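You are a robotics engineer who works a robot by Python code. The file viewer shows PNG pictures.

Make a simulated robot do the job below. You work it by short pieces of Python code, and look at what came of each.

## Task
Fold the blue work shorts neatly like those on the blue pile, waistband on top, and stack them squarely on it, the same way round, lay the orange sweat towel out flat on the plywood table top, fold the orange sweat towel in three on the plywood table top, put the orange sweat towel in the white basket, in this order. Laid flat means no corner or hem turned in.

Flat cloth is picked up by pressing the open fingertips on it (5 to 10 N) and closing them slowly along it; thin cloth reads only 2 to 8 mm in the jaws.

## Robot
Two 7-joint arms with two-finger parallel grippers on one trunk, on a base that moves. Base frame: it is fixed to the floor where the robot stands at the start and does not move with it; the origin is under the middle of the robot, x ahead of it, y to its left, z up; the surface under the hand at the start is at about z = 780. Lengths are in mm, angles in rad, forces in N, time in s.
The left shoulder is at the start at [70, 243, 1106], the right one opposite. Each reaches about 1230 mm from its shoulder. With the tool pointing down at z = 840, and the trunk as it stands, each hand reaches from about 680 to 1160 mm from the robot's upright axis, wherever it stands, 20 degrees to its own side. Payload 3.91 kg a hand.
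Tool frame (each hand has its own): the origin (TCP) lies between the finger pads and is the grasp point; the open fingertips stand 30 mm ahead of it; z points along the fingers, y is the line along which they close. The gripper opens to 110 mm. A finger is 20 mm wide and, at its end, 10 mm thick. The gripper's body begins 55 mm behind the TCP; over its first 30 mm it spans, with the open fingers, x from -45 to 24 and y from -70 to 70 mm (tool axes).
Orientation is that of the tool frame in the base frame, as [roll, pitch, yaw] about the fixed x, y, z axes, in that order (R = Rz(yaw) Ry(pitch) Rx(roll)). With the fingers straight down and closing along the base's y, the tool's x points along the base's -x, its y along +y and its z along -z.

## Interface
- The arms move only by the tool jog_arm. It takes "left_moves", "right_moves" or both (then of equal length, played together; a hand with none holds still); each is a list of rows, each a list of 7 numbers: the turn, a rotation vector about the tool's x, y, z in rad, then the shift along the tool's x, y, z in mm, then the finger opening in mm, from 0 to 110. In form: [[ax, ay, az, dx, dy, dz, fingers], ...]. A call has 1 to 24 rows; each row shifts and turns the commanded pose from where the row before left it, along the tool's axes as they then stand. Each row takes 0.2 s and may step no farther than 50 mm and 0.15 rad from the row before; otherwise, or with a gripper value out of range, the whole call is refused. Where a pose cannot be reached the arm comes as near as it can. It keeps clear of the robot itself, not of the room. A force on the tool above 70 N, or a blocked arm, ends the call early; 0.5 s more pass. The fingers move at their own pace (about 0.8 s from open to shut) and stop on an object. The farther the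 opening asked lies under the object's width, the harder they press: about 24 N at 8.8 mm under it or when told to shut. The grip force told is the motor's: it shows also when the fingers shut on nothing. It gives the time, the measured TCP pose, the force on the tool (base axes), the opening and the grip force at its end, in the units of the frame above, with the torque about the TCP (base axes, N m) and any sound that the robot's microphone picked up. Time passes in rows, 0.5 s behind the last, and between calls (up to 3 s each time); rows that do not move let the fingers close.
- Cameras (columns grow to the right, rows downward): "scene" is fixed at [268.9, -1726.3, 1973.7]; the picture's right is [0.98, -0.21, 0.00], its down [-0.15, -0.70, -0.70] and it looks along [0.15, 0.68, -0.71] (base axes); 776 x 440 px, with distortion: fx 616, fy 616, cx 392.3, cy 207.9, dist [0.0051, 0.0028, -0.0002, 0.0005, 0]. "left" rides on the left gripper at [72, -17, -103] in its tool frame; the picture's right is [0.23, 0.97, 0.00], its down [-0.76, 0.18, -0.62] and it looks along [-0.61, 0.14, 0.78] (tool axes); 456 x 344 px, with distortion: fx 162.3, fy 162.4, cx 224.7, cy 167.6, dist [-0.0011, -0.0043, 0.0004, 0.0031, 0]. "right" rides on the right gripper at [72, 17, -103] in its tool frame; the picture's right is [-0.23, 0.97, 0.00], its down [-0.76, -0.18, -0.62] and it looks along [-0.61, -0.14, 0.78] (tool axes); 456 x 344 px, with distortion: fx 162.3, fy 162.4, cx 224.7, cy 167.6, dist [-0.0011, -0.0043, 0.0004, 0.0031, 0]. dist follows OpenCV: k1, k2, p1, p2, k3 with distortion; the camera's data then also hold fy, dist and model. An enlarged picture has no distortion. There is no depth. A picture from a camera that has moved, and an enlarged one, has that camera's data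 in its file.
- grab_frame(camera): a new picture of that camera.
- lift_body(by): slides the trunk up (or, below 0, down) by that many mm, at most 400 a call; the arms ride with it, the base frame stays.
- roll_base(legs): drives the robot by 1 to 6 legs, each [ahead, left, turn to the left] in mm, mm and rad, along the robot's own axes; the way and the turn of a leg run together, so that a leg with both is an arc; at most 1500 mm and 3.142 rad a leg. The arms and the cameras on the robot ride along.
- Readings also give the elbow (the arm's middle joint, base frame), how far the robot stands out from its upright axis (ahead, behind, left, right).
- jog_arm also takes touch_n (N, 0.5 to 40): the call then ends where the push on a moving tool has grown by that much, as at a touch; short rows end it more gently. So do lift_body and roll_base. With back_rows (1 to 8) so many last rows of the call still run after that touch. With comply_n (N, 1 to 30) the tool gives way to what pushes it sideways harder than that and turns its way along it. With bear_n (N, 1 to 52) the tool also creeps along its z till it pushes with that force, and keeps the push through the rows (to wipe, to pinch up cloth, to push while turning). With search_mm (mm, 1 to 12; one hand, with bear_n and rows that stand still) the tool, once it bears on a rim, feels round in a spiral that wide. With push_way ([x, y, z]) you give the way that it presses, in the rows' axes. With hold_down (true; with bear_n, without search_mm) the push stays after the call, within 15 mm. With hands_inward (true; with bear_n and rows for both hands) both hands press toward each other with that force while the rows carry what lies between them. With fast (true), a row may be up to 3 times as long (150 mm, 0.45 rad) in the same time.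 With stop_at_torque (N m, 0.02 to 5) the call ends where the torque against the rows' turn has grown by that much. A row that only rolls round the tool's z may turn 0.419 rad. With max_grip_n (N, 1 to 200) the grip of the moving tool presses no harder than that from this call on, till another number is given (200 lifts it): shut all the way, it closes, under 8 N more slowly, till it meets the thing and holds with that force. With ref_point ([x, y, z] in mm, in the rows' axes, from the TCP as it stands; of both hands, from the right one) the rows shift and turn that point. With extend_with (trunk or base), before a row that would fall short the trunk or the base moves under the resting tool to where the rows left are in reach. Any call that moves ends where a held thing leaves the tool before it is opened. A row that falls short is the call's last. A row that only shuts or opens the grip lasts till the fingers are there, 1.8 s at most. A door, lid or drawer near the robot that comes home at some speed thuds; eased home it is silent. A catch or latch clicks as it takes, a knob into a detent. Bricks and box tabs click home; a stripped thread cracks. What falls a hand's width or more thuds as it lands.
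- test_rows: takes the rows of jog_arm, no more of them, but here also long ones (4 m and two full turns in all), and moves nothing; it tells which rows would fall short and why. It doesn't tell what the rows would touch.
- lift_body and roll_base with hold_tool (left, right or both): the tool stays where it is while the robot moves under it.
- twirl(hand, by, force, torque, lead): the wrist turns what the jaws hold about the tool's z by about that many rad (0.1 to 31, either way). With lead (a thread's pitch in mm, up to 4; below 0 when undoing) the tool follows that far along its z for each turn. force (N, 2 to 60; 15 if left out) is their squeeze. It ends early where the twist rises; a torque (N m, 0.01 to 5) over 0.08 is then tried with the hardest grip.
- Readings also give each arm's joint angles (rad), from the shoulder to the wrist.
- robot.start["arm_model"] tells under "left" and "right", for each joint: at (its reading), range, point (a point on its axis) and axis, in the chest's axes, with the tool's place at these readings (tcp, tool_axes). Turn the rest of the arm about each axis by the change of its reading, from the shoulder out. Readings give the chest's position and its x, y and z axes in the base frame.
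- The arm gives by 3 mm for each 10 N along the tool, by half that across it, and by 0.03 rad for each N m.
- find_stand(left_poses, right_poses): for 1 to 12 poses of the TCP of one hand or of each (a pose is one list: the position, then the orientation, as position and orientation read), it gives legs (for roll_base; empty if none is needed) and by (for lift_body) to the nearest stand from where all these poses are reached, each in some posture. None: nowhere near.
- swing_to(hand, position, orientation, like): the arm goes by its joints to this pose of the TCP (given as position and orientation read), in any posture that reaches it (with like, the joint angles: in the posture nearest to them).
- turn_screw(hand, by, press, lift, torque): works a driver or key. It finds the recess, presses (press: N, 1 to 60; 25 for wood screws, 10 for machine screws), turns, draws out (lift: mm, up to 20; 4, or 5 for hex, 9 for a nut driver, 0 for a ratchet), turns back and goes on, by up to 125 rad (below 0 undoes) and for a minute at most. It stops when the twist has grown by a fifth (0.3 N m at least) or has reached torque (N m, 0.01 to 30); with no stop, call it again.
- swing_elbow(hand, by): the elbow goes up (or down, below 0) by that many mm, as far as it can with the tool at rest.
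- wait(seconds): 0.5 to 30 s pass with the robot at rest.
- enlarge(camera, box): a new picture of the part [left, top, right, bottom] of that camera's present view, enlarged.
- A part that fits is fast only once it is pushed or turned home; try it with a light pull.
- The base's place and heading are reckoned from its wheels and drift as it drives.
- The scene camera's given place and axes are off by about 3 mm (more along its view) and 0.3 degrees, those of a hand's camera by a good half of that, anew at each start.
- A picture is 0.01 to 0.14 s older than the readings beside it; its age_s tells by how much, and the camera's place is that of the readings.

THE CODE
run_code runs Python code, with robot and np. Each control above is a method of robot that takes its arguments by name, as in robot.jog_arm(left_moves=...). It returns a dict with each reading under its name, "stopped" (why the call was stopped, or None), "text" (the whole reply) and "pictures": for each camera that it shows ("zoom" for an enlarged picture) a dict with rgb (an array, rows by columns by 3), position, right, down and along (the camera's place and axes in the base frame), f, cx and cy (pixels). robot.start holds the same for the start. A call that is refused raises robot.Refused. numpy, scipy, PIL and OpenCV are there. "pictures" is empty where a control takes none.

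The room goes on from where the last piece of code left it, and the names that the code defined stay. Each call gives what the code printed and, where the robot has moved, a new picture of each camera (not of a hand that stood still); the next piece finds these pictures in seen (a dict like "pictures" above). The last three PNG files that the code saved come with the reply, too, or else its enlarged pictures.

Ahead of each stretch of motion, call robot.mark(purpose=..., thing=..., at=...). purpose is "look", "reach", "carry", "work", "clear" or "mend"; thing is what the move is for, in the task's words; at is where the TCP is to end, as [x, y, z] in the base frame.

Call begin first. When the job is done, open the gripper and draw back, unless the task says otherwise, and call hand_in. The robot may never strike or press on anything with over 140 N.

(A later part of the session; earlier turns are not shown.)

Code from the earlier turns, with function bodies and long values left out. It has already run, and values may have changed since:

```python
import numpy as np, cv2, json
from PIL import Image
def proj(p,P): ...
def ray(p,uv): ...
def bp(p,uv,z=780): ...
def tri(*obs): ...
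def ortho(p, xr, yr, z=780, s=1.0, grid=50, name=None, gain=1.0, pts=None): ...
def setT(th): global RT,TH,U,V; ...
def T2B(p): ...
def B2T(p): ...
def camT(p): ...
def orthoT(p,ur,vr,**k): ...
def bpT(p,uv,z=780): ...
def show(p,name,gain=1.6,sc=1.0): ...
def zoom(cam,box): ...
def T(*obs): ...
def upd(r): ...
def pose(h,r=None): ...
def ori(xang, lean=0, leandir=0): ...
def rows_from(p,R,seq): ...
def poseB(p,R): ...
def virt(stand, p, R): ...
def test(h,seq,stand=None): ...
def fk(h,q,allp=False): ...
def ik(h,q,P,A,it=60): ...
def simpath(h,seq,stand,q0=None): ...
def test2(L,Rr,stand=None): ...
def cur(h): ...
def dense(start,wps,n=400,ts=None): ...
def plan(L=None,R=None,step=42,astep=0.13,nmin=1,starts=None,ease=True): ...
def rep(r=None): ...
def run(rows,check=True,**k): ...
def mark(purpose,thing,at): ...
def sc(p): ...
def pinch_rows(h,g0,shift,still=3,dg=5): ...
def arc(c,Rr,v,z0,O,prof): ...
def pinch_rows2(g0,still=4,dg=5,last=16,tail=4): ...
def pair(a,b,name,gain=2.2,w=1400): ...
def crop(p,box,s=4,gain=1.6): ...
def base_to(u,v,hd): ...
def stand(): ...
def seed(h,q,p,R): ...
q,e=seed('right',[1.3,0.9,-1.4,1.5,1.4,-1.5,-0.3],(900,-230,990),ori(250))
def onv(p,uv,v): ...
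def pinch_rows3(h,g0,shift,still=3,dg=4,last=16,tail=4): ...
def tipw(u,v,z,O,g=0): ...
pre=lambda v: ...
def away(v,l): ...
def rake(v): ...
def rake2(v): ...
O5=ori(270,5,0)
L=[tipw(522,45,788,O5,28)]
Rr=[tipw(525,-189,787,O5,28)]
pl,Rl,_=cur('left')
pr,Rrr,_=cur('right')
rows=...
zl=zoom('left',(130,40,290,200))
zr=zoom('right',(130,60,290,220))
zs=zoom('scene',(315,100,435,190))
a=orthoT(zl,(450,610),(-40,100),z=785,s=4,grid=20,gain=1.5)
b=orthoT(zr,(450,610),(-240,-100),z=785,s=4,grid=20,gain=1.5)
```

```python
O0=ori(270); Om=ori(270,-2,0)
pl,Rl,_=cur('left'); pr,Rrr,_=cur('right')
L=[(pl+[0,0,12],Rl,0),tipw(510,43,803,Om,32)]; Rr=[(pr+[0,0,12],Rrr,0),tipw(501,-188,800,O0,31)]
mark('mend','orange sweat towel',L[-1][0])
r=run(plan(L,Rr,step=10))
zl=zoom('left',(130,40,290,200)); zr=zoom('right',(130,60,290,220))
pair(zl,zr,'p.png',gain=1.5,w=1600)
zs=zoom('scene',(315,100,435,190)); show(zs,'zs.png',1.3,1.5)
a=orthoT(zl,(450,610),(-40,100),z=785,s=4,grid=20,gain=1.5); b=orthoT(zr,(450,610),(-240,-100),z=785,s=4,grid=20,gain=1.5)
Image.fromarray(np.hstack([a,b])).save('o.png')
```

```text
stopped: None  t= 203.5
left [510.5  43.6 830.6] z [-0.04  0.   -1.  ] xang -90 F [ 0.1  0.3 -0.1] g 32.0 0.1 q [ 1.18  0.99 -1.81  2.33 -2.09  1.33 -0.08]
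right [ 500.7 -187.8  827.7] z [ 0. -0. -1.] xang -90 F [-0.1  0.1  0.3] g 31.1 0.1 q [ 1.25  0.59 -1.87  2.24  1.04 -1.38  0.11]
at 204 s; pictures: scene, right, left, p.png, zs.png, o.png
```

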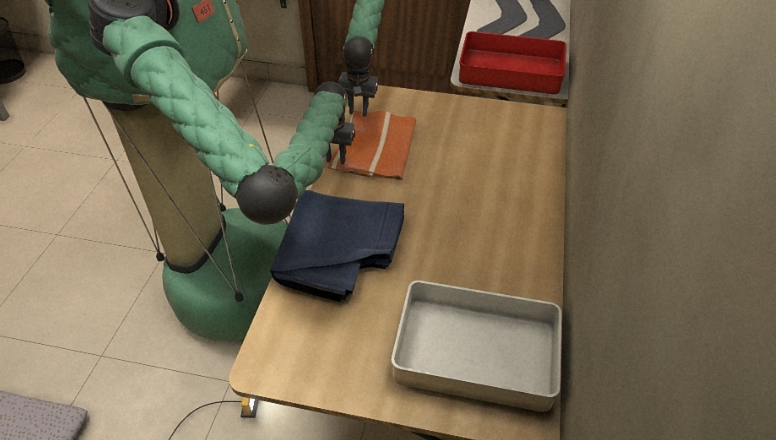

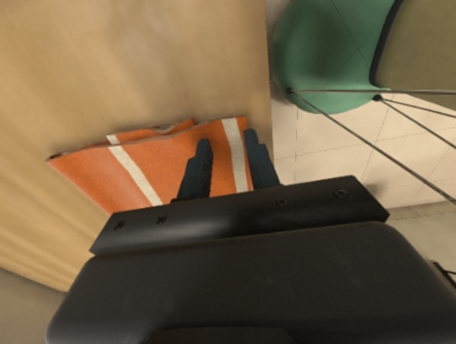

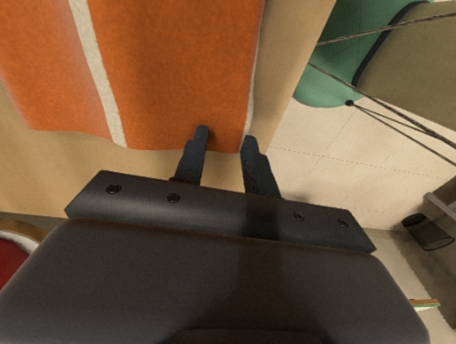

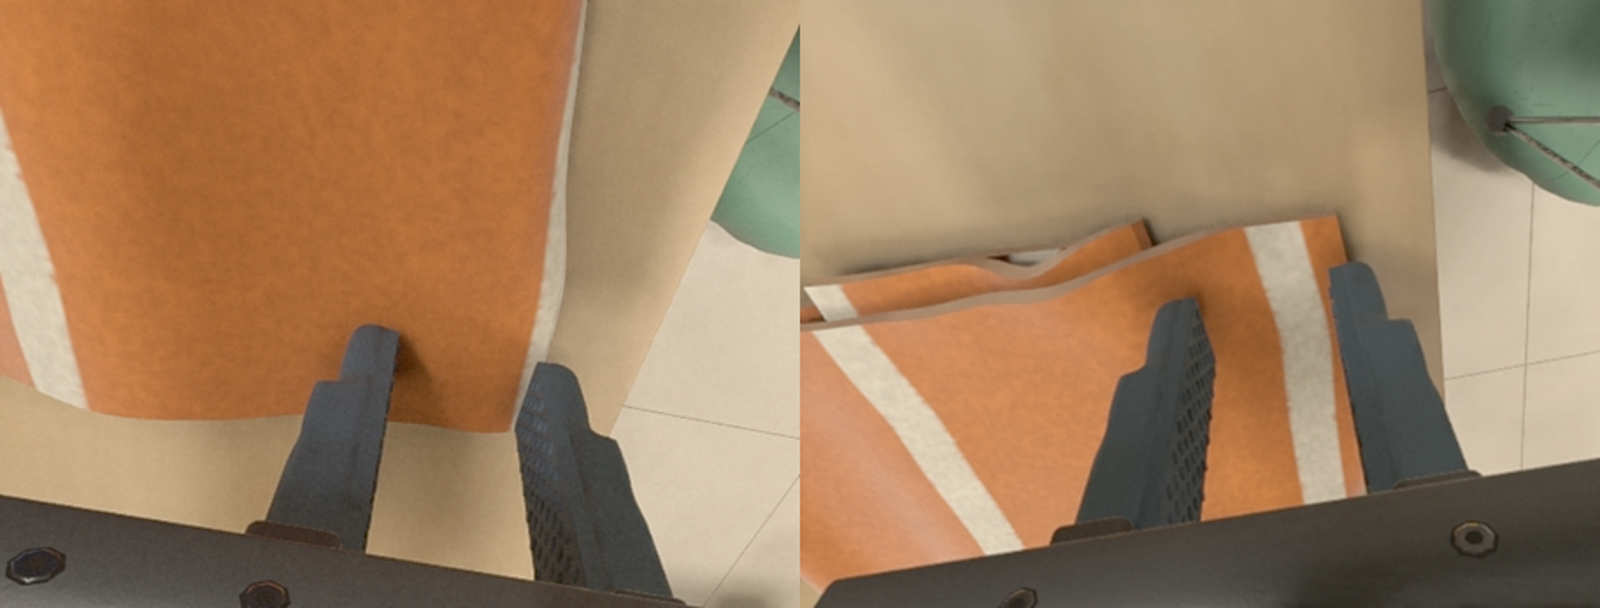

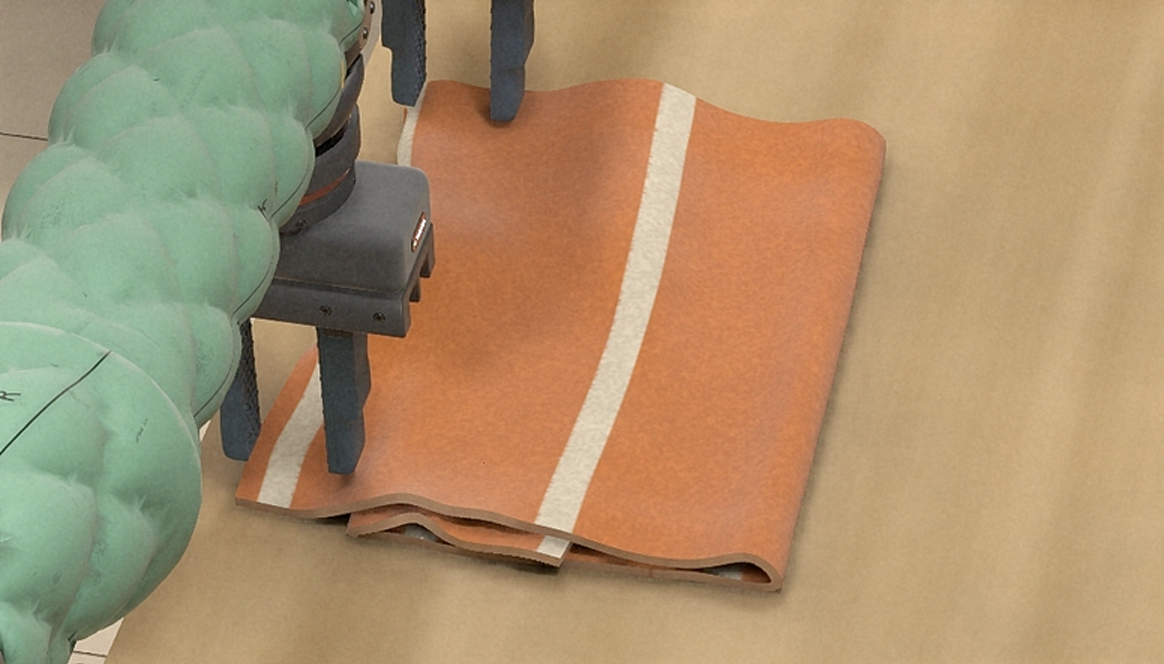

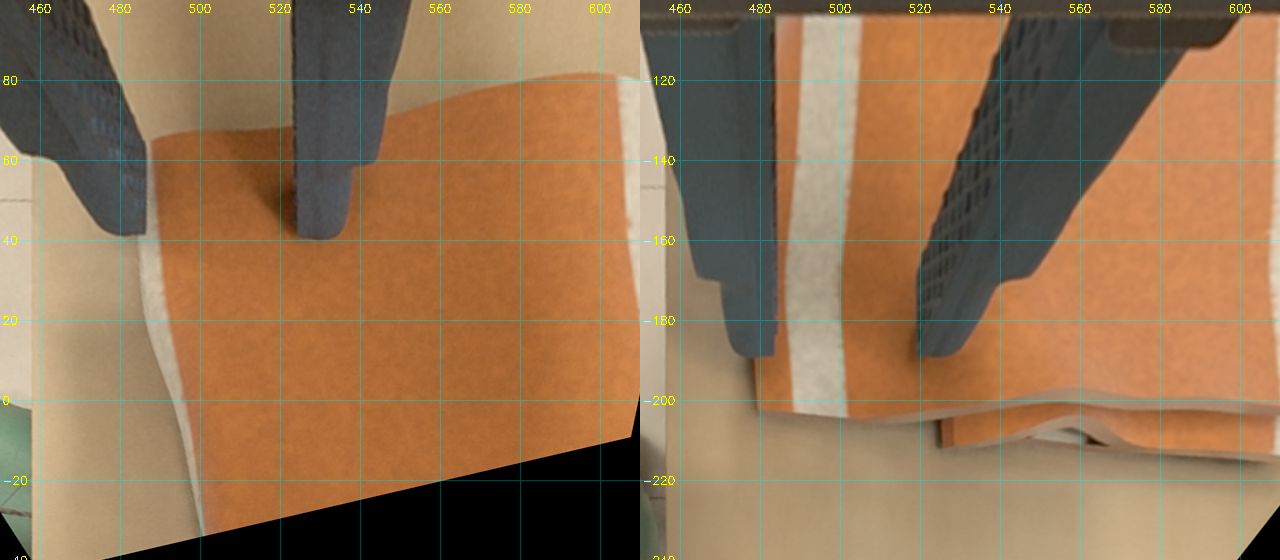

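```python
L=[tipw(513,43,788,Om,32)]; Rr=[tipw(501,-188,787,O0,31)]
mark('mend','orange sweat towel',L[-1][0])
r=run(plan(L,Rr,step=8))
rl=pinch_rows3('left',32,(10,0,0),still=4); rr=pinch_rows3('right',32,(10,0,0),still=4)
rr=[x[:6]+[min(x[6],31.)] for x in rr]
r=run({'left_moves':rl,'right_moves':rr},check=False,bear_n=7)
zl=zoom('left',(150,60,290,200)); zr=zoom('right',(150,70,290,210))
pair(zl,zr,'p.png',gain=1.5,w=1600)
zs=zoom('scene',(315,100,435,190)); show(zs,'zs.png',1.3,1.5)
```

```text
stopped: None  t= 205.1
left [514.5  43.3 817.9] z [-0.03  0.   -1.  ] xang -90 F [ 0.2 -0.5  1.9] g 32.0 0.0 q [ 1.17  0.98 -1.82  2.31 -2.12  1.32 -0.08]
right [ 501.  -188.   817.4] z [-0.  0. -1.] xang -90 F [0.1 0.3 0.9] g 31.1 0.1 q [ 1.23  0.59 -1.88  2.22  1.03 -1.36  0.1 ]
stopped: None  t= 207.7
left [524.2  43.1 815.6] z [-0.04  0.   -1.  ] xang -90 F [-1.8  0.4  6.5] g 7.9 5.8 q [ 1.17  0.97 -1.81  2.29 -2.1   1.32 -0.1 ]
right [ 510.8 -187.7  813.2] z [-0.  0. -1.] xang -90 F [-2.1  0.2  6.4] g 8.8 6.4 q [ 1.23  0.59 -1.87  2.2   1.04 -1.36  0.08]
at 208 s; pictures: scene, right, left, p.png, zs.png
```

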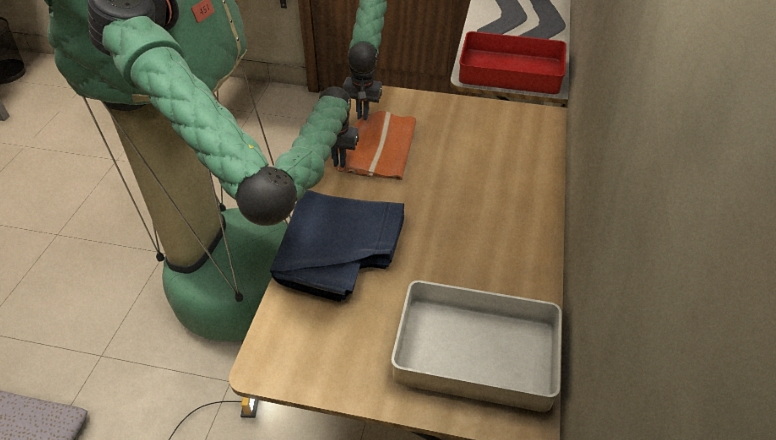

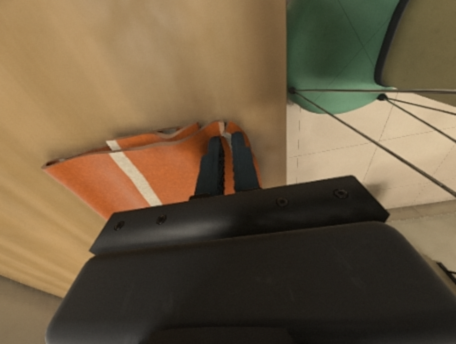

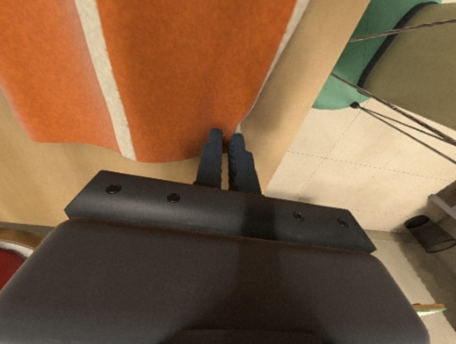

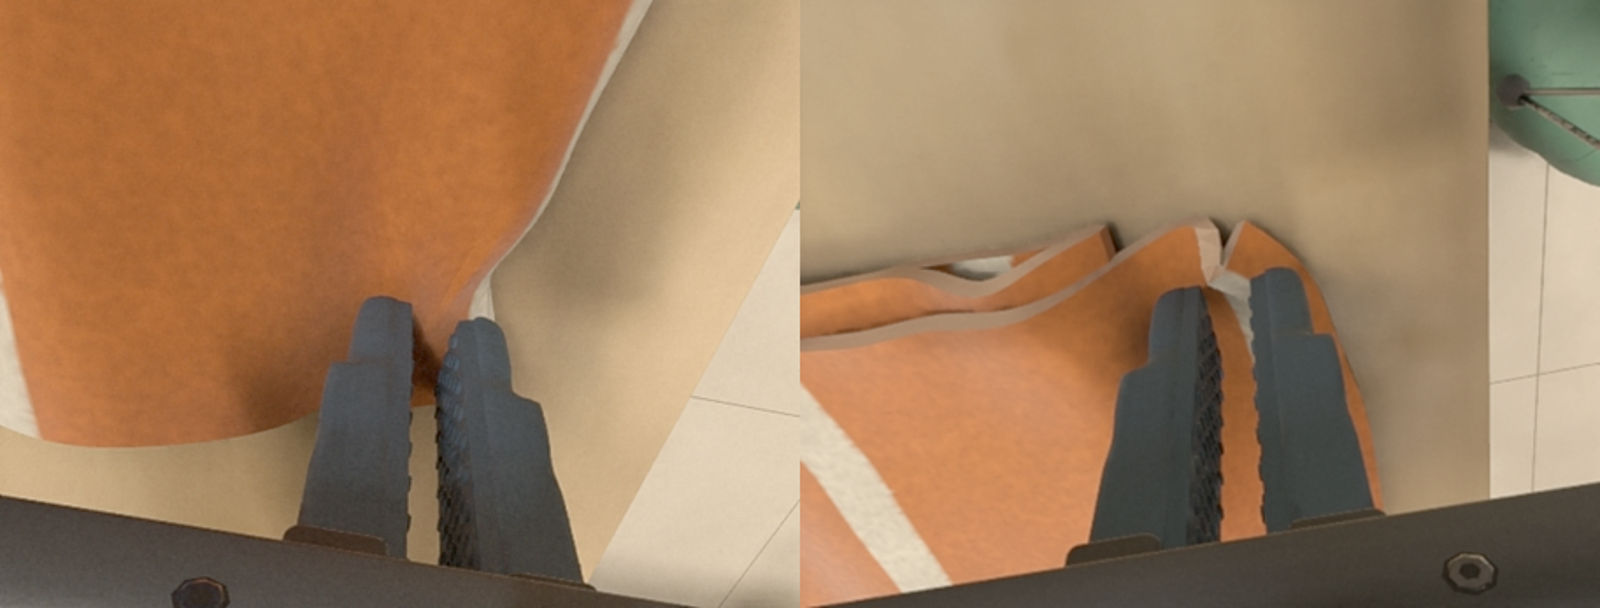

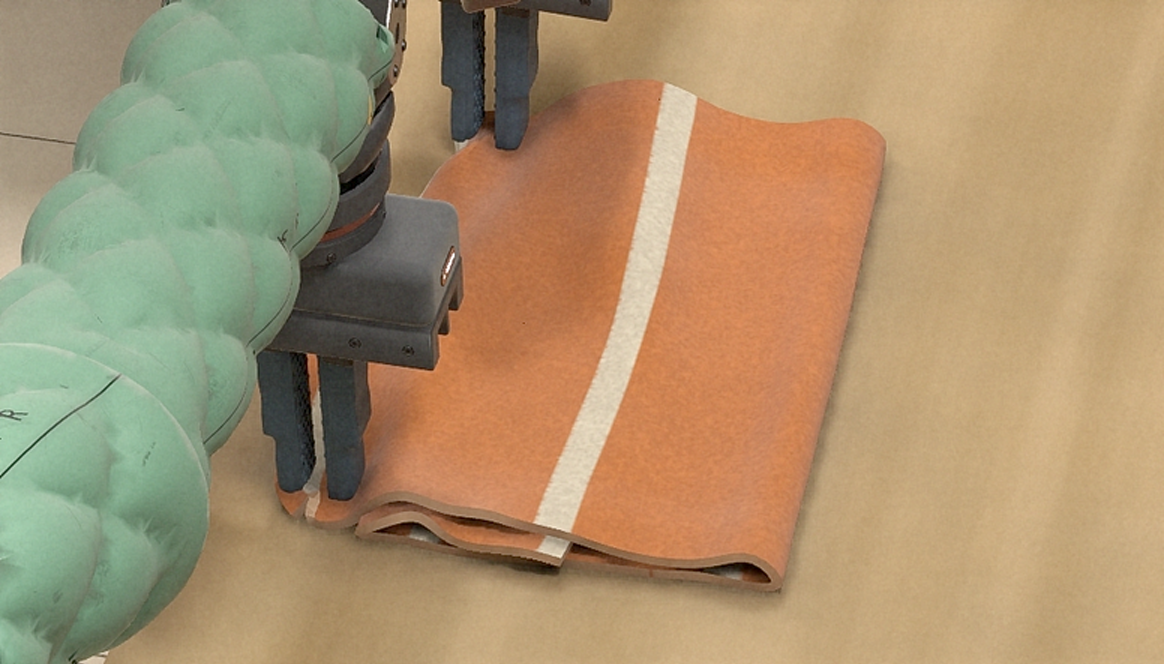

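```python
pl,Rl,_=cur('left'); pr,Rrr,_=cur('right')
rows0={'left_moves':[[0,0,0,0,0,-1.5,0],[0,0,0,0,0,-1.5,0],[0,0,0,0,0,-2,0]],'right_moves':[[0,0,0,0,0,-1.5,0],[0,0,0,0,0,-1.5,0],[0,0,0,0,0,-2,0]]}
st={'left':(pl+[0,0,5],Rl,0),'right':(pr+[0,0,5],Rrr,0)}
L=[((540,43,900),O0,0)]; Rr=[((535,-188,898),O0,0)]
rows=plan(L,Rr,step=24,starts=st)
rows={k:rows0[k]+rows[k] for k in rows}
mark('mend','orange sweat towel',L[-1][0])
r=run(rows)
zl=zoom('left',(130,40,310,220)); zr=zoom('right',(130,50,310,230))
pair(zl,zr,'p.png',gain=1.5,w=1600)
zs=zoom('scene',(315,80,455,185)); show(zs,'zs.png',1.3,1.5)
```

```text
stopped: None  t= 209.8
left [540.2  43.5 897.6] z [ 0. -0. -1.] xang -90 F [ 0.2  0.1 -0.3] g 3.8 23.9 q [ 1.27  1.01 -1.74  2.37 -2.    1.39 -0.1 ]
right [ 535.4 -188.1  895.8] z [-0.  0. -1.] xang -90 F [-0.1  0.3  0.3] g 3.1 22.6 q [ 1.34  0.61 -1.8   2.25  1.19 -1.42  0.05]
at 210 s; pictures: scene, right, left, p.png, zs.png
```

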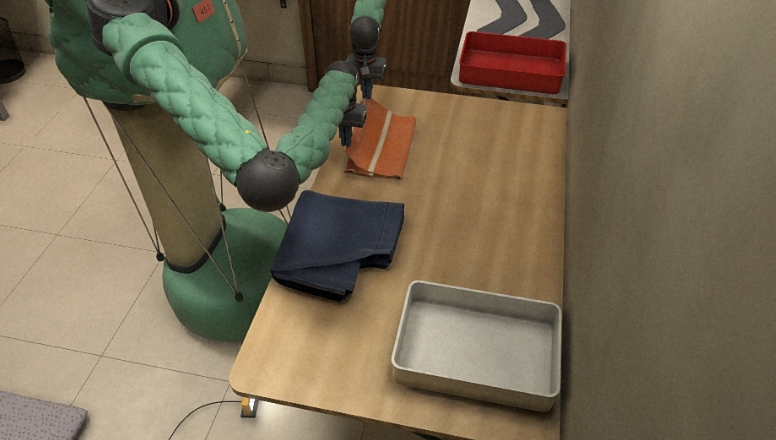

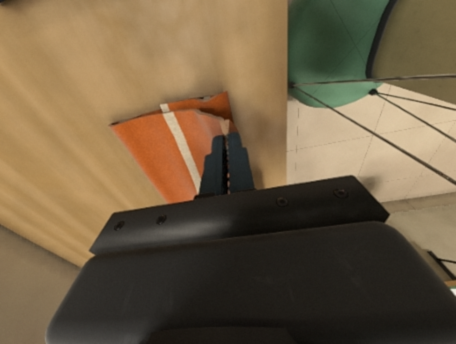

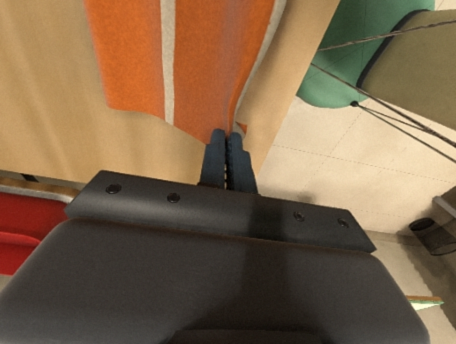

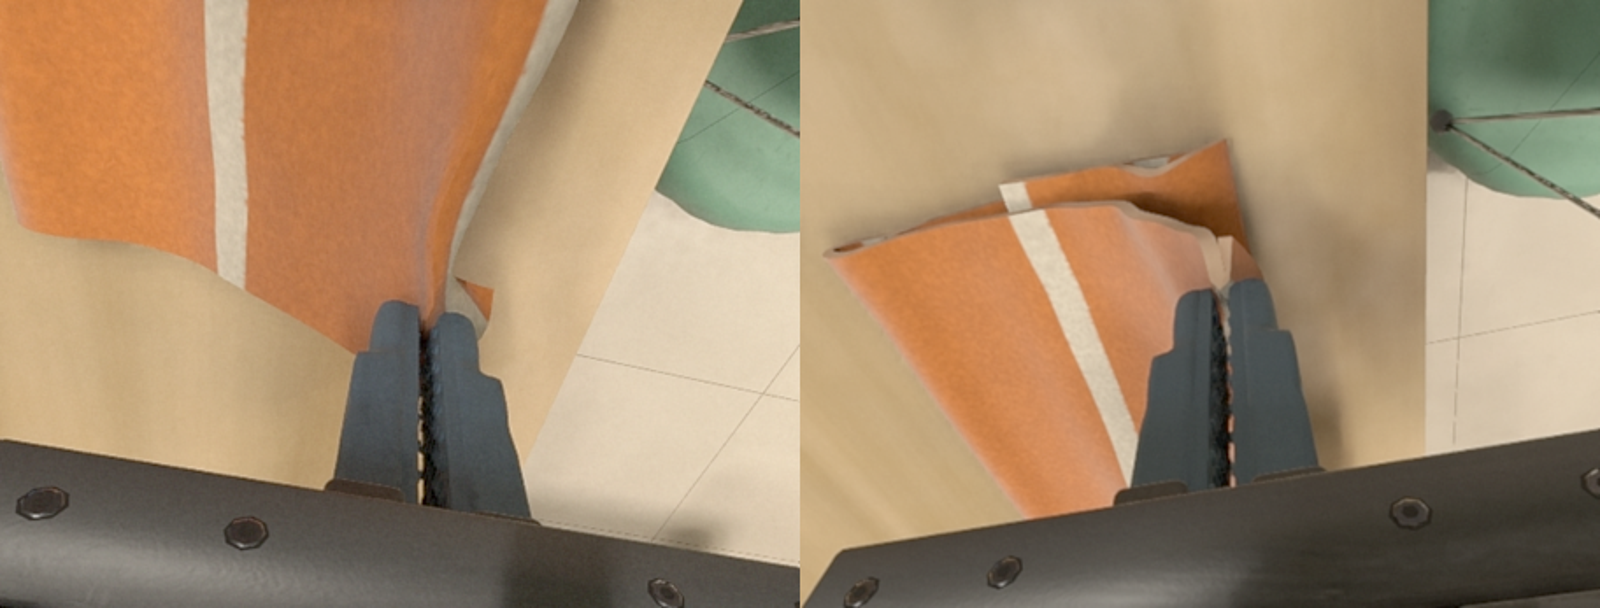

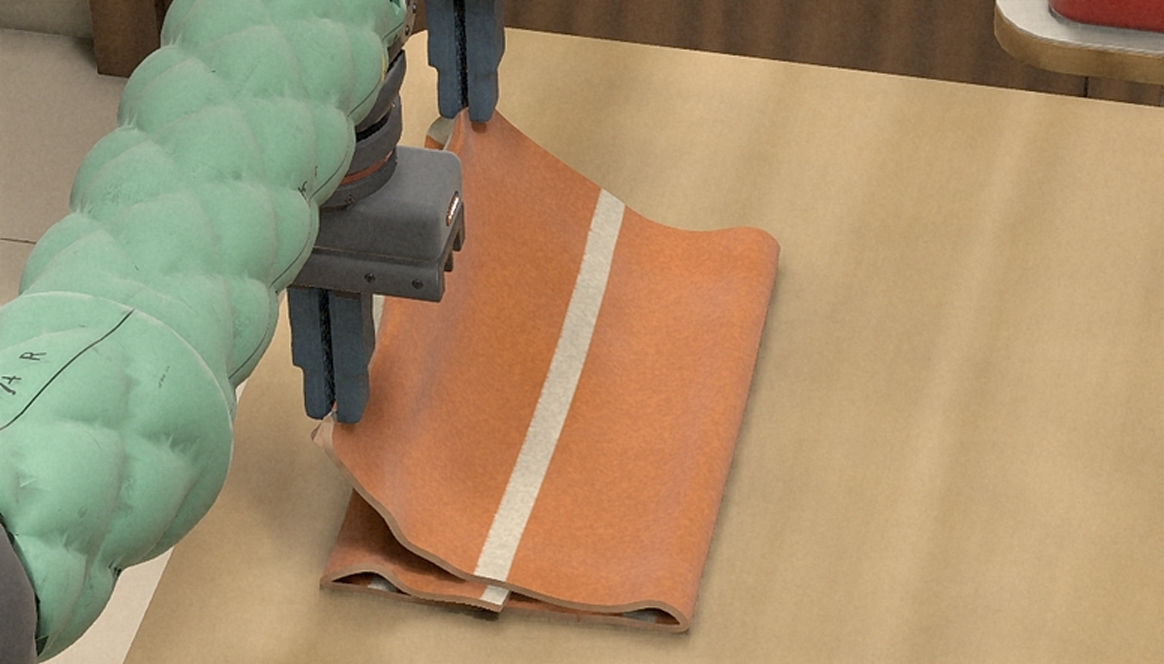

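```python
O4=ori(270,4,0); O8=ori(270,8,0)
L=[((640,45,995),O0,0),((625,46,1130),O4,0),((575,46,1255),O8,0)]
Rr=[((640,-189,1005),O0,0),((625,-189,1147),O4,0),((575,-189,1273),O8,0)]
rows=plan(L,Rr,step=36)
print(len(rows['left_moves']))
mark('mend','orange sweat towel',L[-1][0])
r=run(rows)
zs=zoom('scene',(290,0,490,200)); show(zs,'zs.png',1.3,1.5)
```

```text
14
stopped: None  t= 214.2
left [ 575.2   45.2 1254.9] z [ 0.14  0.   -0.99] xang -90 F [ 0.2 -0.5  0.4] g 3.8 23.7 q [ 1.76  1.02 -1.39  2.4  -1.4   1.71 -0.12]
right [ 572.1 -188.7 1273.2] z [ 0.14 -0.   -0.99] xang -90 F [-0.2  0.9 -0.2] g 3.1 22.9 q [ 1.8   0.62 -1.42  2.26  1.74 -1.67  0.03]
at 214 s; pictures: scene, right, left, zs.png
```

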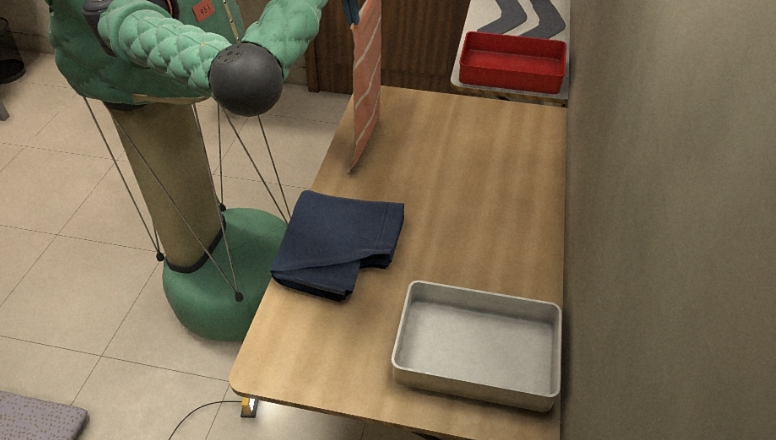

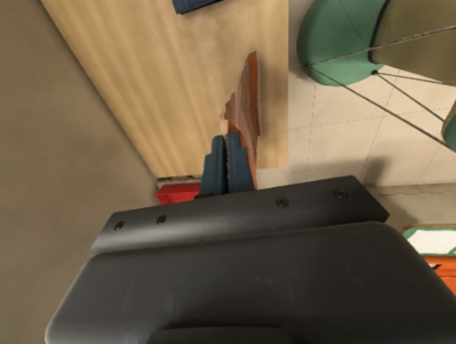

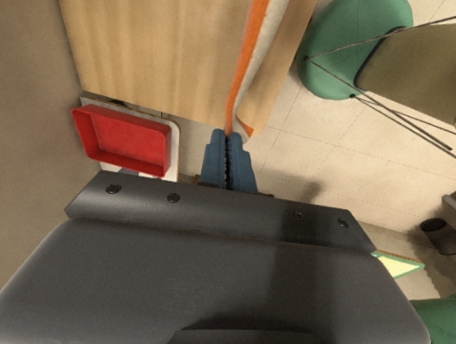

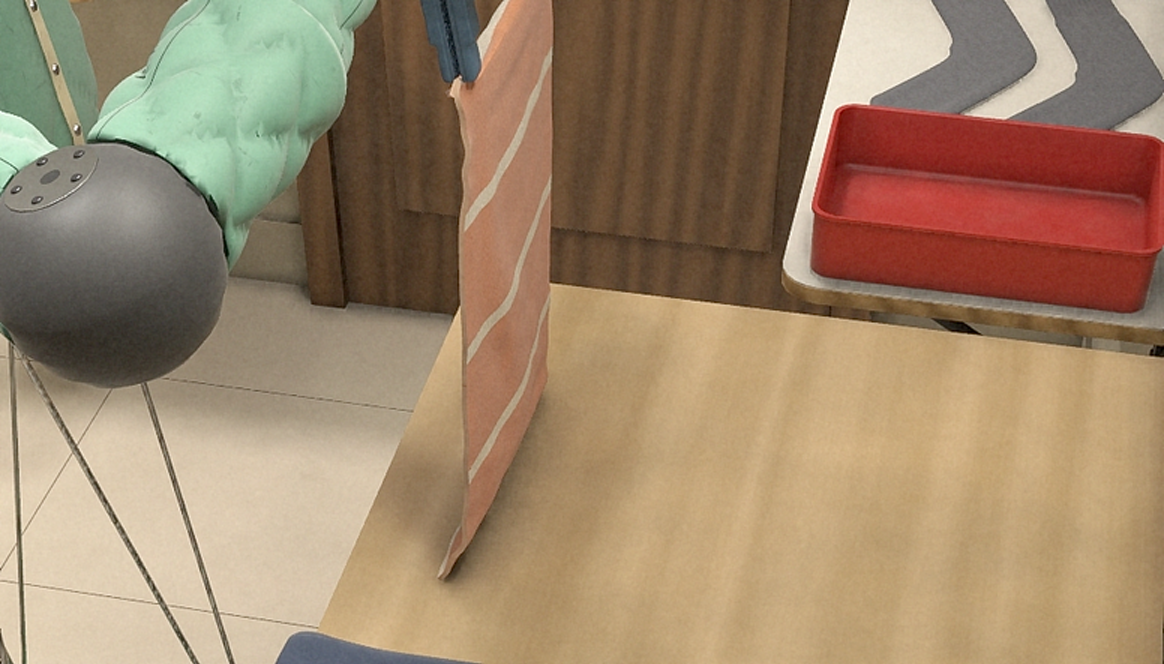

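```python
def ray(p,uv):
    p=sc(p) if p['rgb'].shape[1]==776 else p
    a=B2T(p['position']); b=bpT(p,uv,780); d=b-a; return a,d/np.linalg.norm(d)
def onplane(p,uv,ax,val):
    a,d=ray(p,uv); return (a+d*(val-a[ax])/d[ax]).round(1)
print(zs['rgb'].shape)
print('low corner',onplane(zs,(442/1.5,578/1.5),2,783))
for nm,uv in [('s2R',(466,225)),('s3R',(468,355)),('s4R',(471,478)),('knee',(468,530))]:
    print(nm,onplane(zs,np.array(uv)/1.5,1,-207))
for nm,uv in [('s2L',(552,55)),('s3L',(551,182)),('s4L',(549,300)),('botL',(547,385))]:
    print(nm,onplane(zs,np.array(uv)/1.5,1,63))
zr=zoom('right',(190,35,300,145)); z2=zoom('scene',(335,100,405,180))
pair(zr,zr,'p.png',gain=1.5,w=1600); show(z2,'z2.png',1.3,1.5)
```

```text
(443, 776, 3)
Traceback (most recent call last):
  File "code100", line 3, in ray
    a=B2T(p['position']); b=bpT(p,uv,780); d=b-a; return a,d/np.linalg.norm(d)
                            ~~~^^^^^^^^^^
  File "code3", line 17, in bpT
    def bpT(p,uv,z=780): return B2T(bp(p,uv,z))
                                    ~~^^^^^^^^
  File "code2", line 22, in bp
    d=ray(p,uv); t=(z-p['position'][2])/d[2]
  File "code100", line 2, in ray
    p=sc(p) if p['rgb'].shape[1]==776 else p
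      ~~^^^
RecursionError: maximum recursion depth exceeded
at 214 s; pictures: none, as the robot has not moved
```

```python
import linecache
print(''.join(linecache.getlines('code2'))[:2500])
```

```text
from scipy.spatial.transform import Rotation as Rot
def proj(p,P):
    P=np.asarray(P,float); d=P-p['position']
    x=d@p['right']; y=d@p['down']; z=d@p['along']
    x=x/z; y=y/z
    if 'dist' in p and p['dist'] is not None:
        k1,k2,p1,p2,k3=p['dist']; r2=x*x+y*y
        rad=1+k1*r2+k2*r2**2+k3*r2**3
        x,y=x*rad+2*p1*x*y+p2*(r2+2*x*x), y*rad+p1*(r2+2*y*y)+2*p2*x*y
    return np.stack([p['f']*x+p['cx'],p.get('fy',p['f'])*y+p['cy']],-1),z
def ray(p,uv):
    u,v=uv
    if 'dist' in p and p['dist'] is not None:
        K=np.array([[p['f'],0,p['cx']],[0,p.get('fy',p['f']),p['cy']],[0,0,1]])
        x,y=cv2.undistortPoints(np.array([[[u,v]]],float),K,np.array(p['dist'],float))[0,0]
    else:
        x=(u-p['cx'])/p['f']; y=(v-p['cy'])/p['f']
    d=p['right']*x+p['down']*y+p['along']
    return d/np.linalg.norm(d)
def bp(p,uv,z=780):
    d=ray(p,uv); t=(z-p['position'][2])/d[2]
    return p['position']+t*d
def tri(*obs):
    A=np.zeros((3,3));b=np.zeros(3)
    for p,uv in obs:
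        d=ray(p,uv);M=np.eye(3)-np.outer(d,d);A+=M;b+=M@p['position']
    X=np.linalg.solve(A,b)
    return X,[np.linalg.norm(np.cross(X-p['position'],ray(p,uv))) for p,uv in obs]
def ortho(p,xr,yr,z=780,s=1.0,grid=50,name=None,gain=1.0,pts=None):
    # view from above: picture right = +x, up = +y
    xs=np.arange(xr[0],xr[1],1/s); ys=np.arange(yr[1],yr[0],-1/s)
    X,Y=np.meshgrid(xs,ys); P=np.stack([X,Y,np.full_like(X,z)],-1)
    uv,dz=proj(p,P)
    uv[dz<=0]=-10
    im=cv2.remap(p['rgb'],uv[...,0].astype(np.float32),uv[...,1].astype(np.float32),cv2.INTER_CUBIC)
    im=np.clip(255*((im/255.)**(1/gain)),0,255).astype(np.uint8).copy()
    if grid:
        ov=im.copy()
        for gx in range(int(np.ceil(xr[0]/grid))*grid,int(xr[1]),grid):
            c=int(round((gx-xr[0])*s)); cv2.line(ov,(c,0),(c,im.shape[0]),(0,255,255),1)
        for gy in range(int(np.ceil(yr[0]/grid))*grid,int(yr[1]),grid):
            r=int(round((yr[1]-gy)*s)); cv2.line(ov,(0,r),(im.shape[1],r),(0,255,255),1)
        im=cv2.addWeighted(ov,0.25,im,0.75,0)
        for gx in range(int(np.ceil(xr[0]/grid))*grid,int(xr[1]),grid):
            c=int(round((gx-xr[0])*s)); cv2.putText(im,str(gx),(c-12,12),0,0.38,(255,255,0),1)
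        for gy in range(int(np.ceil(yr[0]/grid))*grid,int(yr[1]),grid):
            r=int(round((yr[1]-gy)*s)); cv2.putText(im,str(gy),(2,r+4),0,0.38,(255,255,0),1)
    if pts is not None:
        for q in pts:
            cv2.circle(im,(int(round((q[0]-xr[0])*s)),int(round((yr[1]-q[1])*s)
at 214 s; pictures: none, as the robot has not moved
```

```python
exec(''.join(linecache.getlines('code2')[10:19]))
def onplane(p,uv,ax,val):
    a=B2T(p['position']); d=B2T(ray(p,uv)); return (a+d*(val-a[ax])/d[ax]).round(1)
q=sc(zs)
print('low corner',onplane(q,(442/1.5,578/1.5),2,783))
for nm,uv in [('tipR',(462,82)),('s2R',(466,225)),('s3R',(468,355)),('s4R',(471,478)),('knee',(468,530))]:
    print(nm,onplane(q,np.array(uv)/1.5,1,-207))
for nm,uv in [('s2L',(552,55)),('s3L',(551,182)),('s4L',(549,300)),('botL',(547,385))]:
    print(nm,onplane(q,np.array(uv)/1.5,1,63))
zr=zoom('right',(190,35,300,145)); z2=zoom('scene',(335,100,405,180))
show(zr,'p.png',1.5,2); show(z2,'z2.png',1.3,1.5)
```

```text
Traceback (most recent call last):
  File "code102", line 1, in <module>
    exec(''.join(linecache.getlines('code2')[10:19]))
    ~~~~^^^^^^^^^^^^^^^^^^^^^^^^^^^^^^^^^^^^^^^^^^^^^
  File "<string>", line 1
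    return np.stack([p['f']*x+p['cx'],p.get('fy',p['f'])*y+p['cy']],-1),z
IndentationError: unexpected indent
at 214 s; pictures: none, as the robot has not moved
```

```python
def ray(p,uv):
    u,v=uv
    if 'dist' in p and p['dist'] is not None:
        K=np.array([[p['f'],0,p['cx']],[0,p.get('fy',p['f']),p['cy']],[0,0,1]])
        x,y=cv2.undistortPoints(np.array([[[u,v]]],float),K,np.array(p['dist'],float))[0,0]
    else:
        x=(u-p['cx'])/p['f']; y=(v-p['cy'])/p['f']
    d=p['right']*x+p['down']*y+p['along']
    return d/np.linalg.norm(d)
def onplane(p,uv,ax,val):
    a=B2T(p['position']); d=B2T(ray(p,uv)); return (a+d*(val-a[ax])/d[ax]).round(1)
q=sc(zs)
print('low corner',onplane(q,(442/1.5,578/1.5),2,783))
for nm,uv in [('tipR',(462,82)),('s2R',(466,225)),('s3R',(468,355)),('s4R',(471,478)),('knee',(468,530))]:
    print(nm,onplane(q,np.array(uv)/1.5,1,-207))
for nm,uv in [('s2L',(552,55)),('s3L',(551,182)),('s4L',(549,300)),('botL',(547,385))]:
    print(nm,onplane(q,np.array(uv)/1.5,1,63))
zr=zoom('right',(190,35,300,145)); z2=zoom('scene',(335,100,405,180))
show(zr,'p.png',1.5,2); show(z2,'z2.png',1.3,1.5)
```

```text
low corner [ 545.5 -217.   783. ]
tipR [ 582.1 -207.  1249.8]
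s2R [ 579.8 -207.  1133.6]
s3R [ 576.2 -207.  1015.4]
s4R [ 573.3 -207.   890.8]
knee [ 568.2 -207.   833.2]
s2L [ 585.3   63.  1127.8]
s3L [ 582.8   63.  1007.2]
s4L [579.2  63.  883.4]
botL [575.8  63.  786.2]
at 216 s; pictures: p.png, z2.png
```

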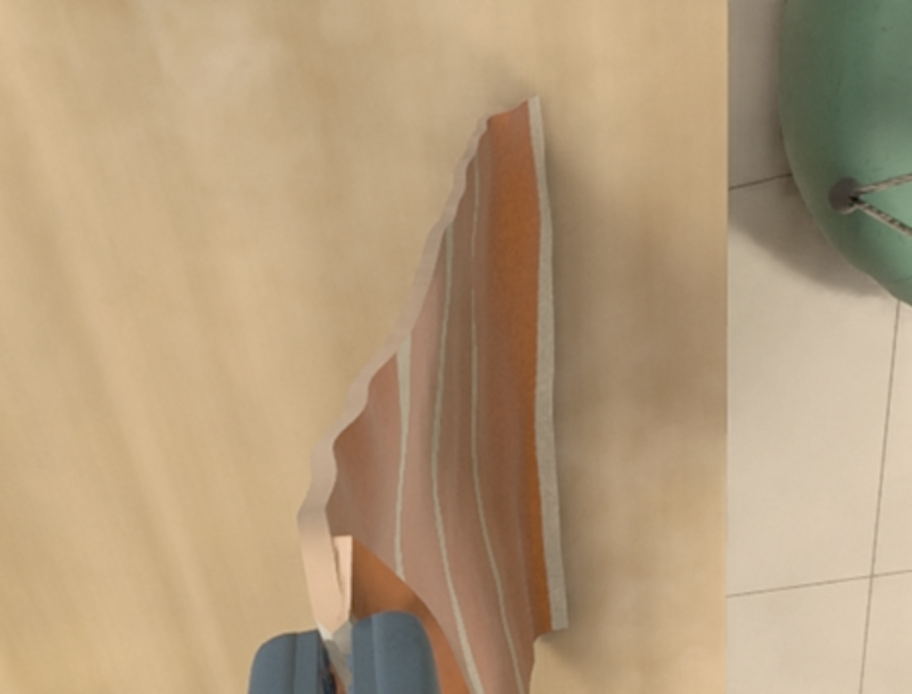

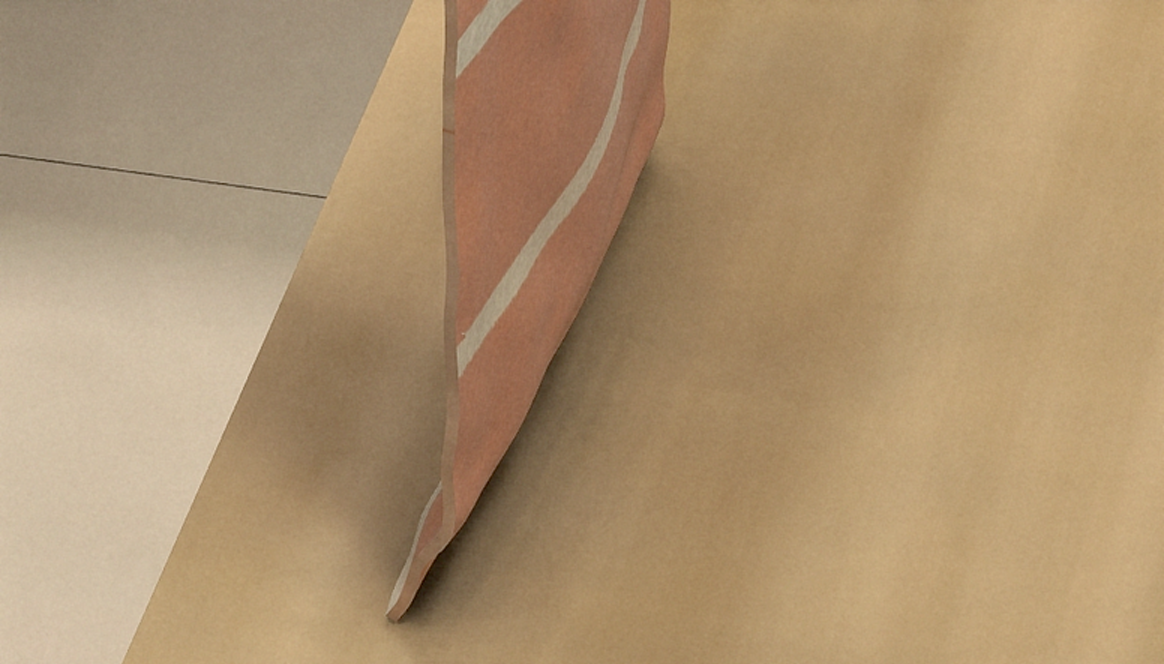

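```python
L=[tipw(680,46,1132,O4),tipw(790,46,1020,O0),tipw(892,46,919,O0)]
Rr=[tipw(680,-189,1145,O4),tipw(790,-189,1032,O0),tipw(892,-189,931,O0)]
rows=plan(L,Rr,step=30)
print(len(rows['left_moves']))
mark('mend','orange sweat towel',L[-1][0])
r=run(rows)
zs=zoom('scene',(325,70,505,205)); show(zs,'zs.png',1.3,1.5)
S=robot.grab_frame(camera='scene')['pictures']['scene']
orthoT(sc(zs),(500,950),(-260,120),z=784,s=2,grid=50,gain=1.3,name='o.png')
```

```text
16
stopped: None  t= 220.3
left [891.4  46.5 948. ] z [-0. -0. -1.] xang -90 F [ 0.1 -0.3 -0.2] g 3.6 23.9 q [ 1.41  0.75 -1.61  1.61 -1.7   1.42 -0.63]
right [ 893.4 -187.5  960.7] z [ 0.  0. -1.] xang -90 F [-0.2  0.7  0.3] g 3.1 22.4 q [ 1.44  0.4  -1.64  1.46  1.46 -1.43 -0.56]
at 221 s; pictures: scene, right, left, zs.png, o.png
```

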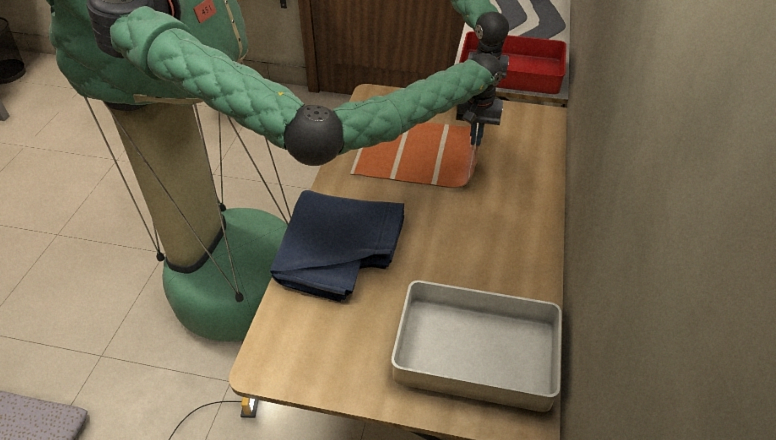

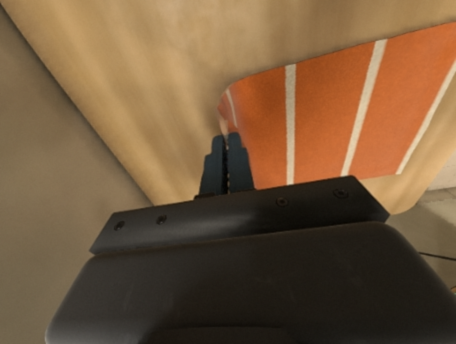

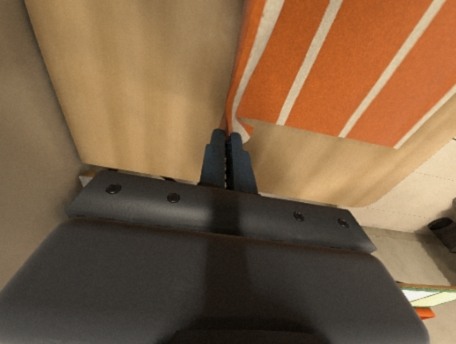

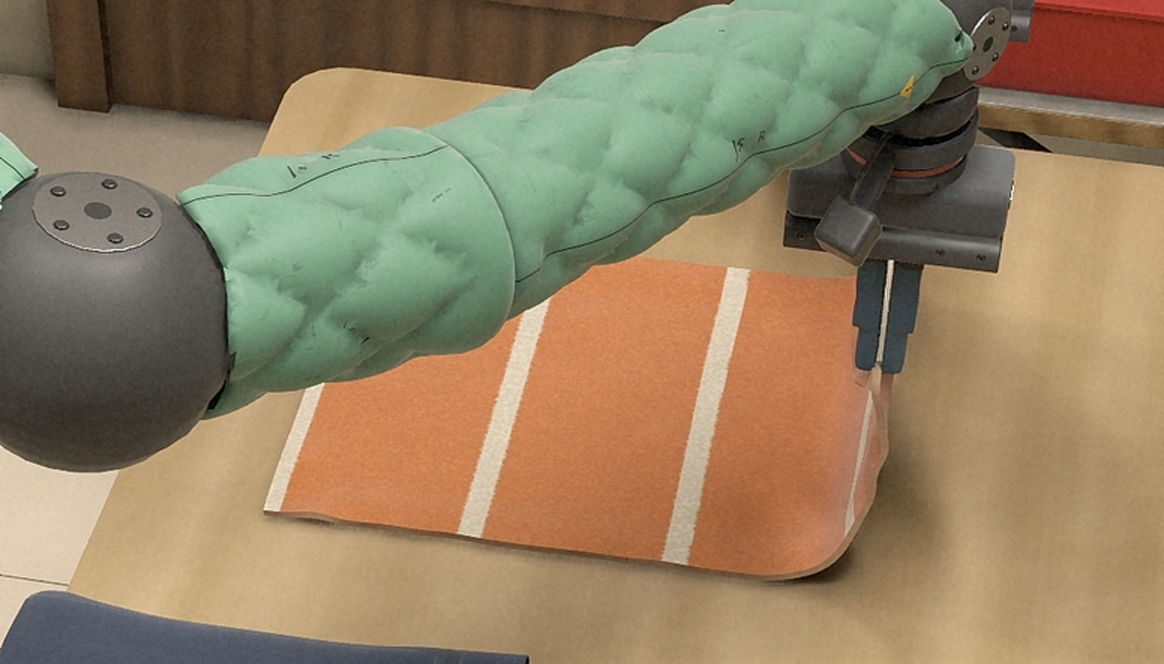

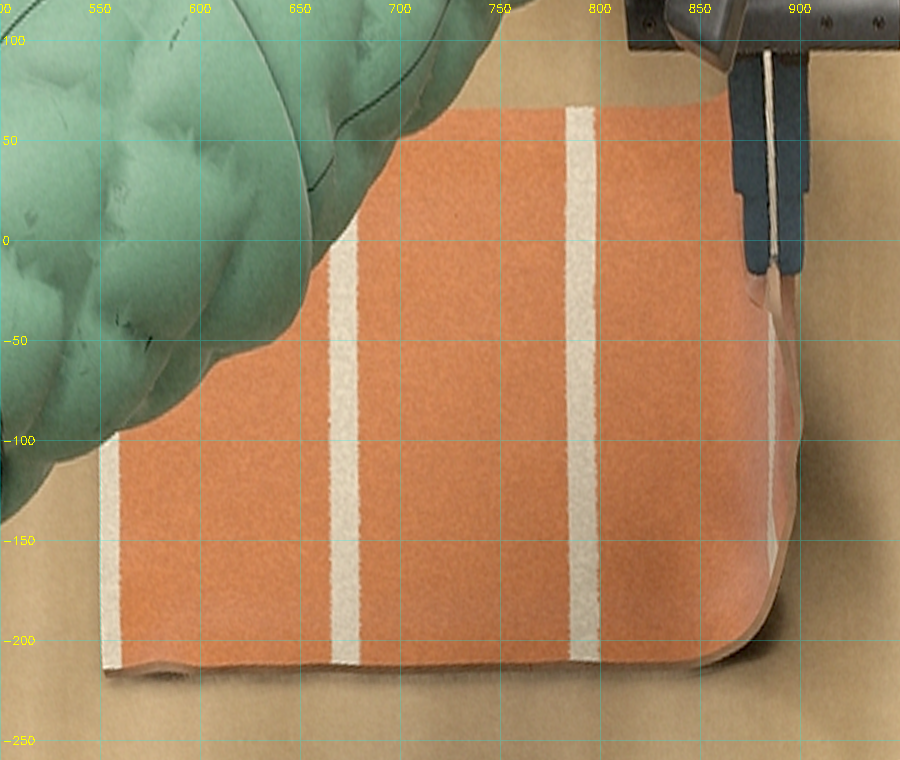

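```python
Ob=lambda a: ori(270,a,180)
L=[tipw(858,46,893,Ob(4)),tipw(806,46,850,Ob(14)),tipw(764,46,820,Ob(24)),tipw(775,46,797,Ob(20))]
Rr=[tipw(848,-190,898,Ob(4)),tipw(794,-190,850,Ob(14)),tipw(753,-190,818,Ob(24)),tipw(762,-190,796,Ob(20))]
rows=plan(L,Rr,step=20,astep=0.09)
print(len(rows['left_moves']))
mark('mend','orange sweat towel',L[-1][0])
r=run(rows)
zs=zoom('scene',(335,90,495,205)); show(zs,'zs.png',1.3,1.5)
zl=zoom('left',(130,20,330,220)); zr=zoom('right',(130,40,330,240))
pair(zl,zr,'p.png',gain=1.5,w=1600)
```

```text
11
stopped: None  t= 223.6
left [785.5  46.2 826.1] z [-0.35  0.   -0.94] xang -90 F [-0.3 -0.7 -0.8] g 3.4 23.9 q [ 1.27  0.74 -1.67  1.6  -1.53  1.48 -0.65]
right [ 771.8 -190.   824.7] z [-0.35  0.   -0.94] xang -90 F [-0.1  0.6  2.1] g 2.9 22.2 q [ 1.28  0.42 -1.7   1.5   1.62 -1.49 -0.56]
at 224 s; pictures: scene, right, left, zs.png, p.png
```

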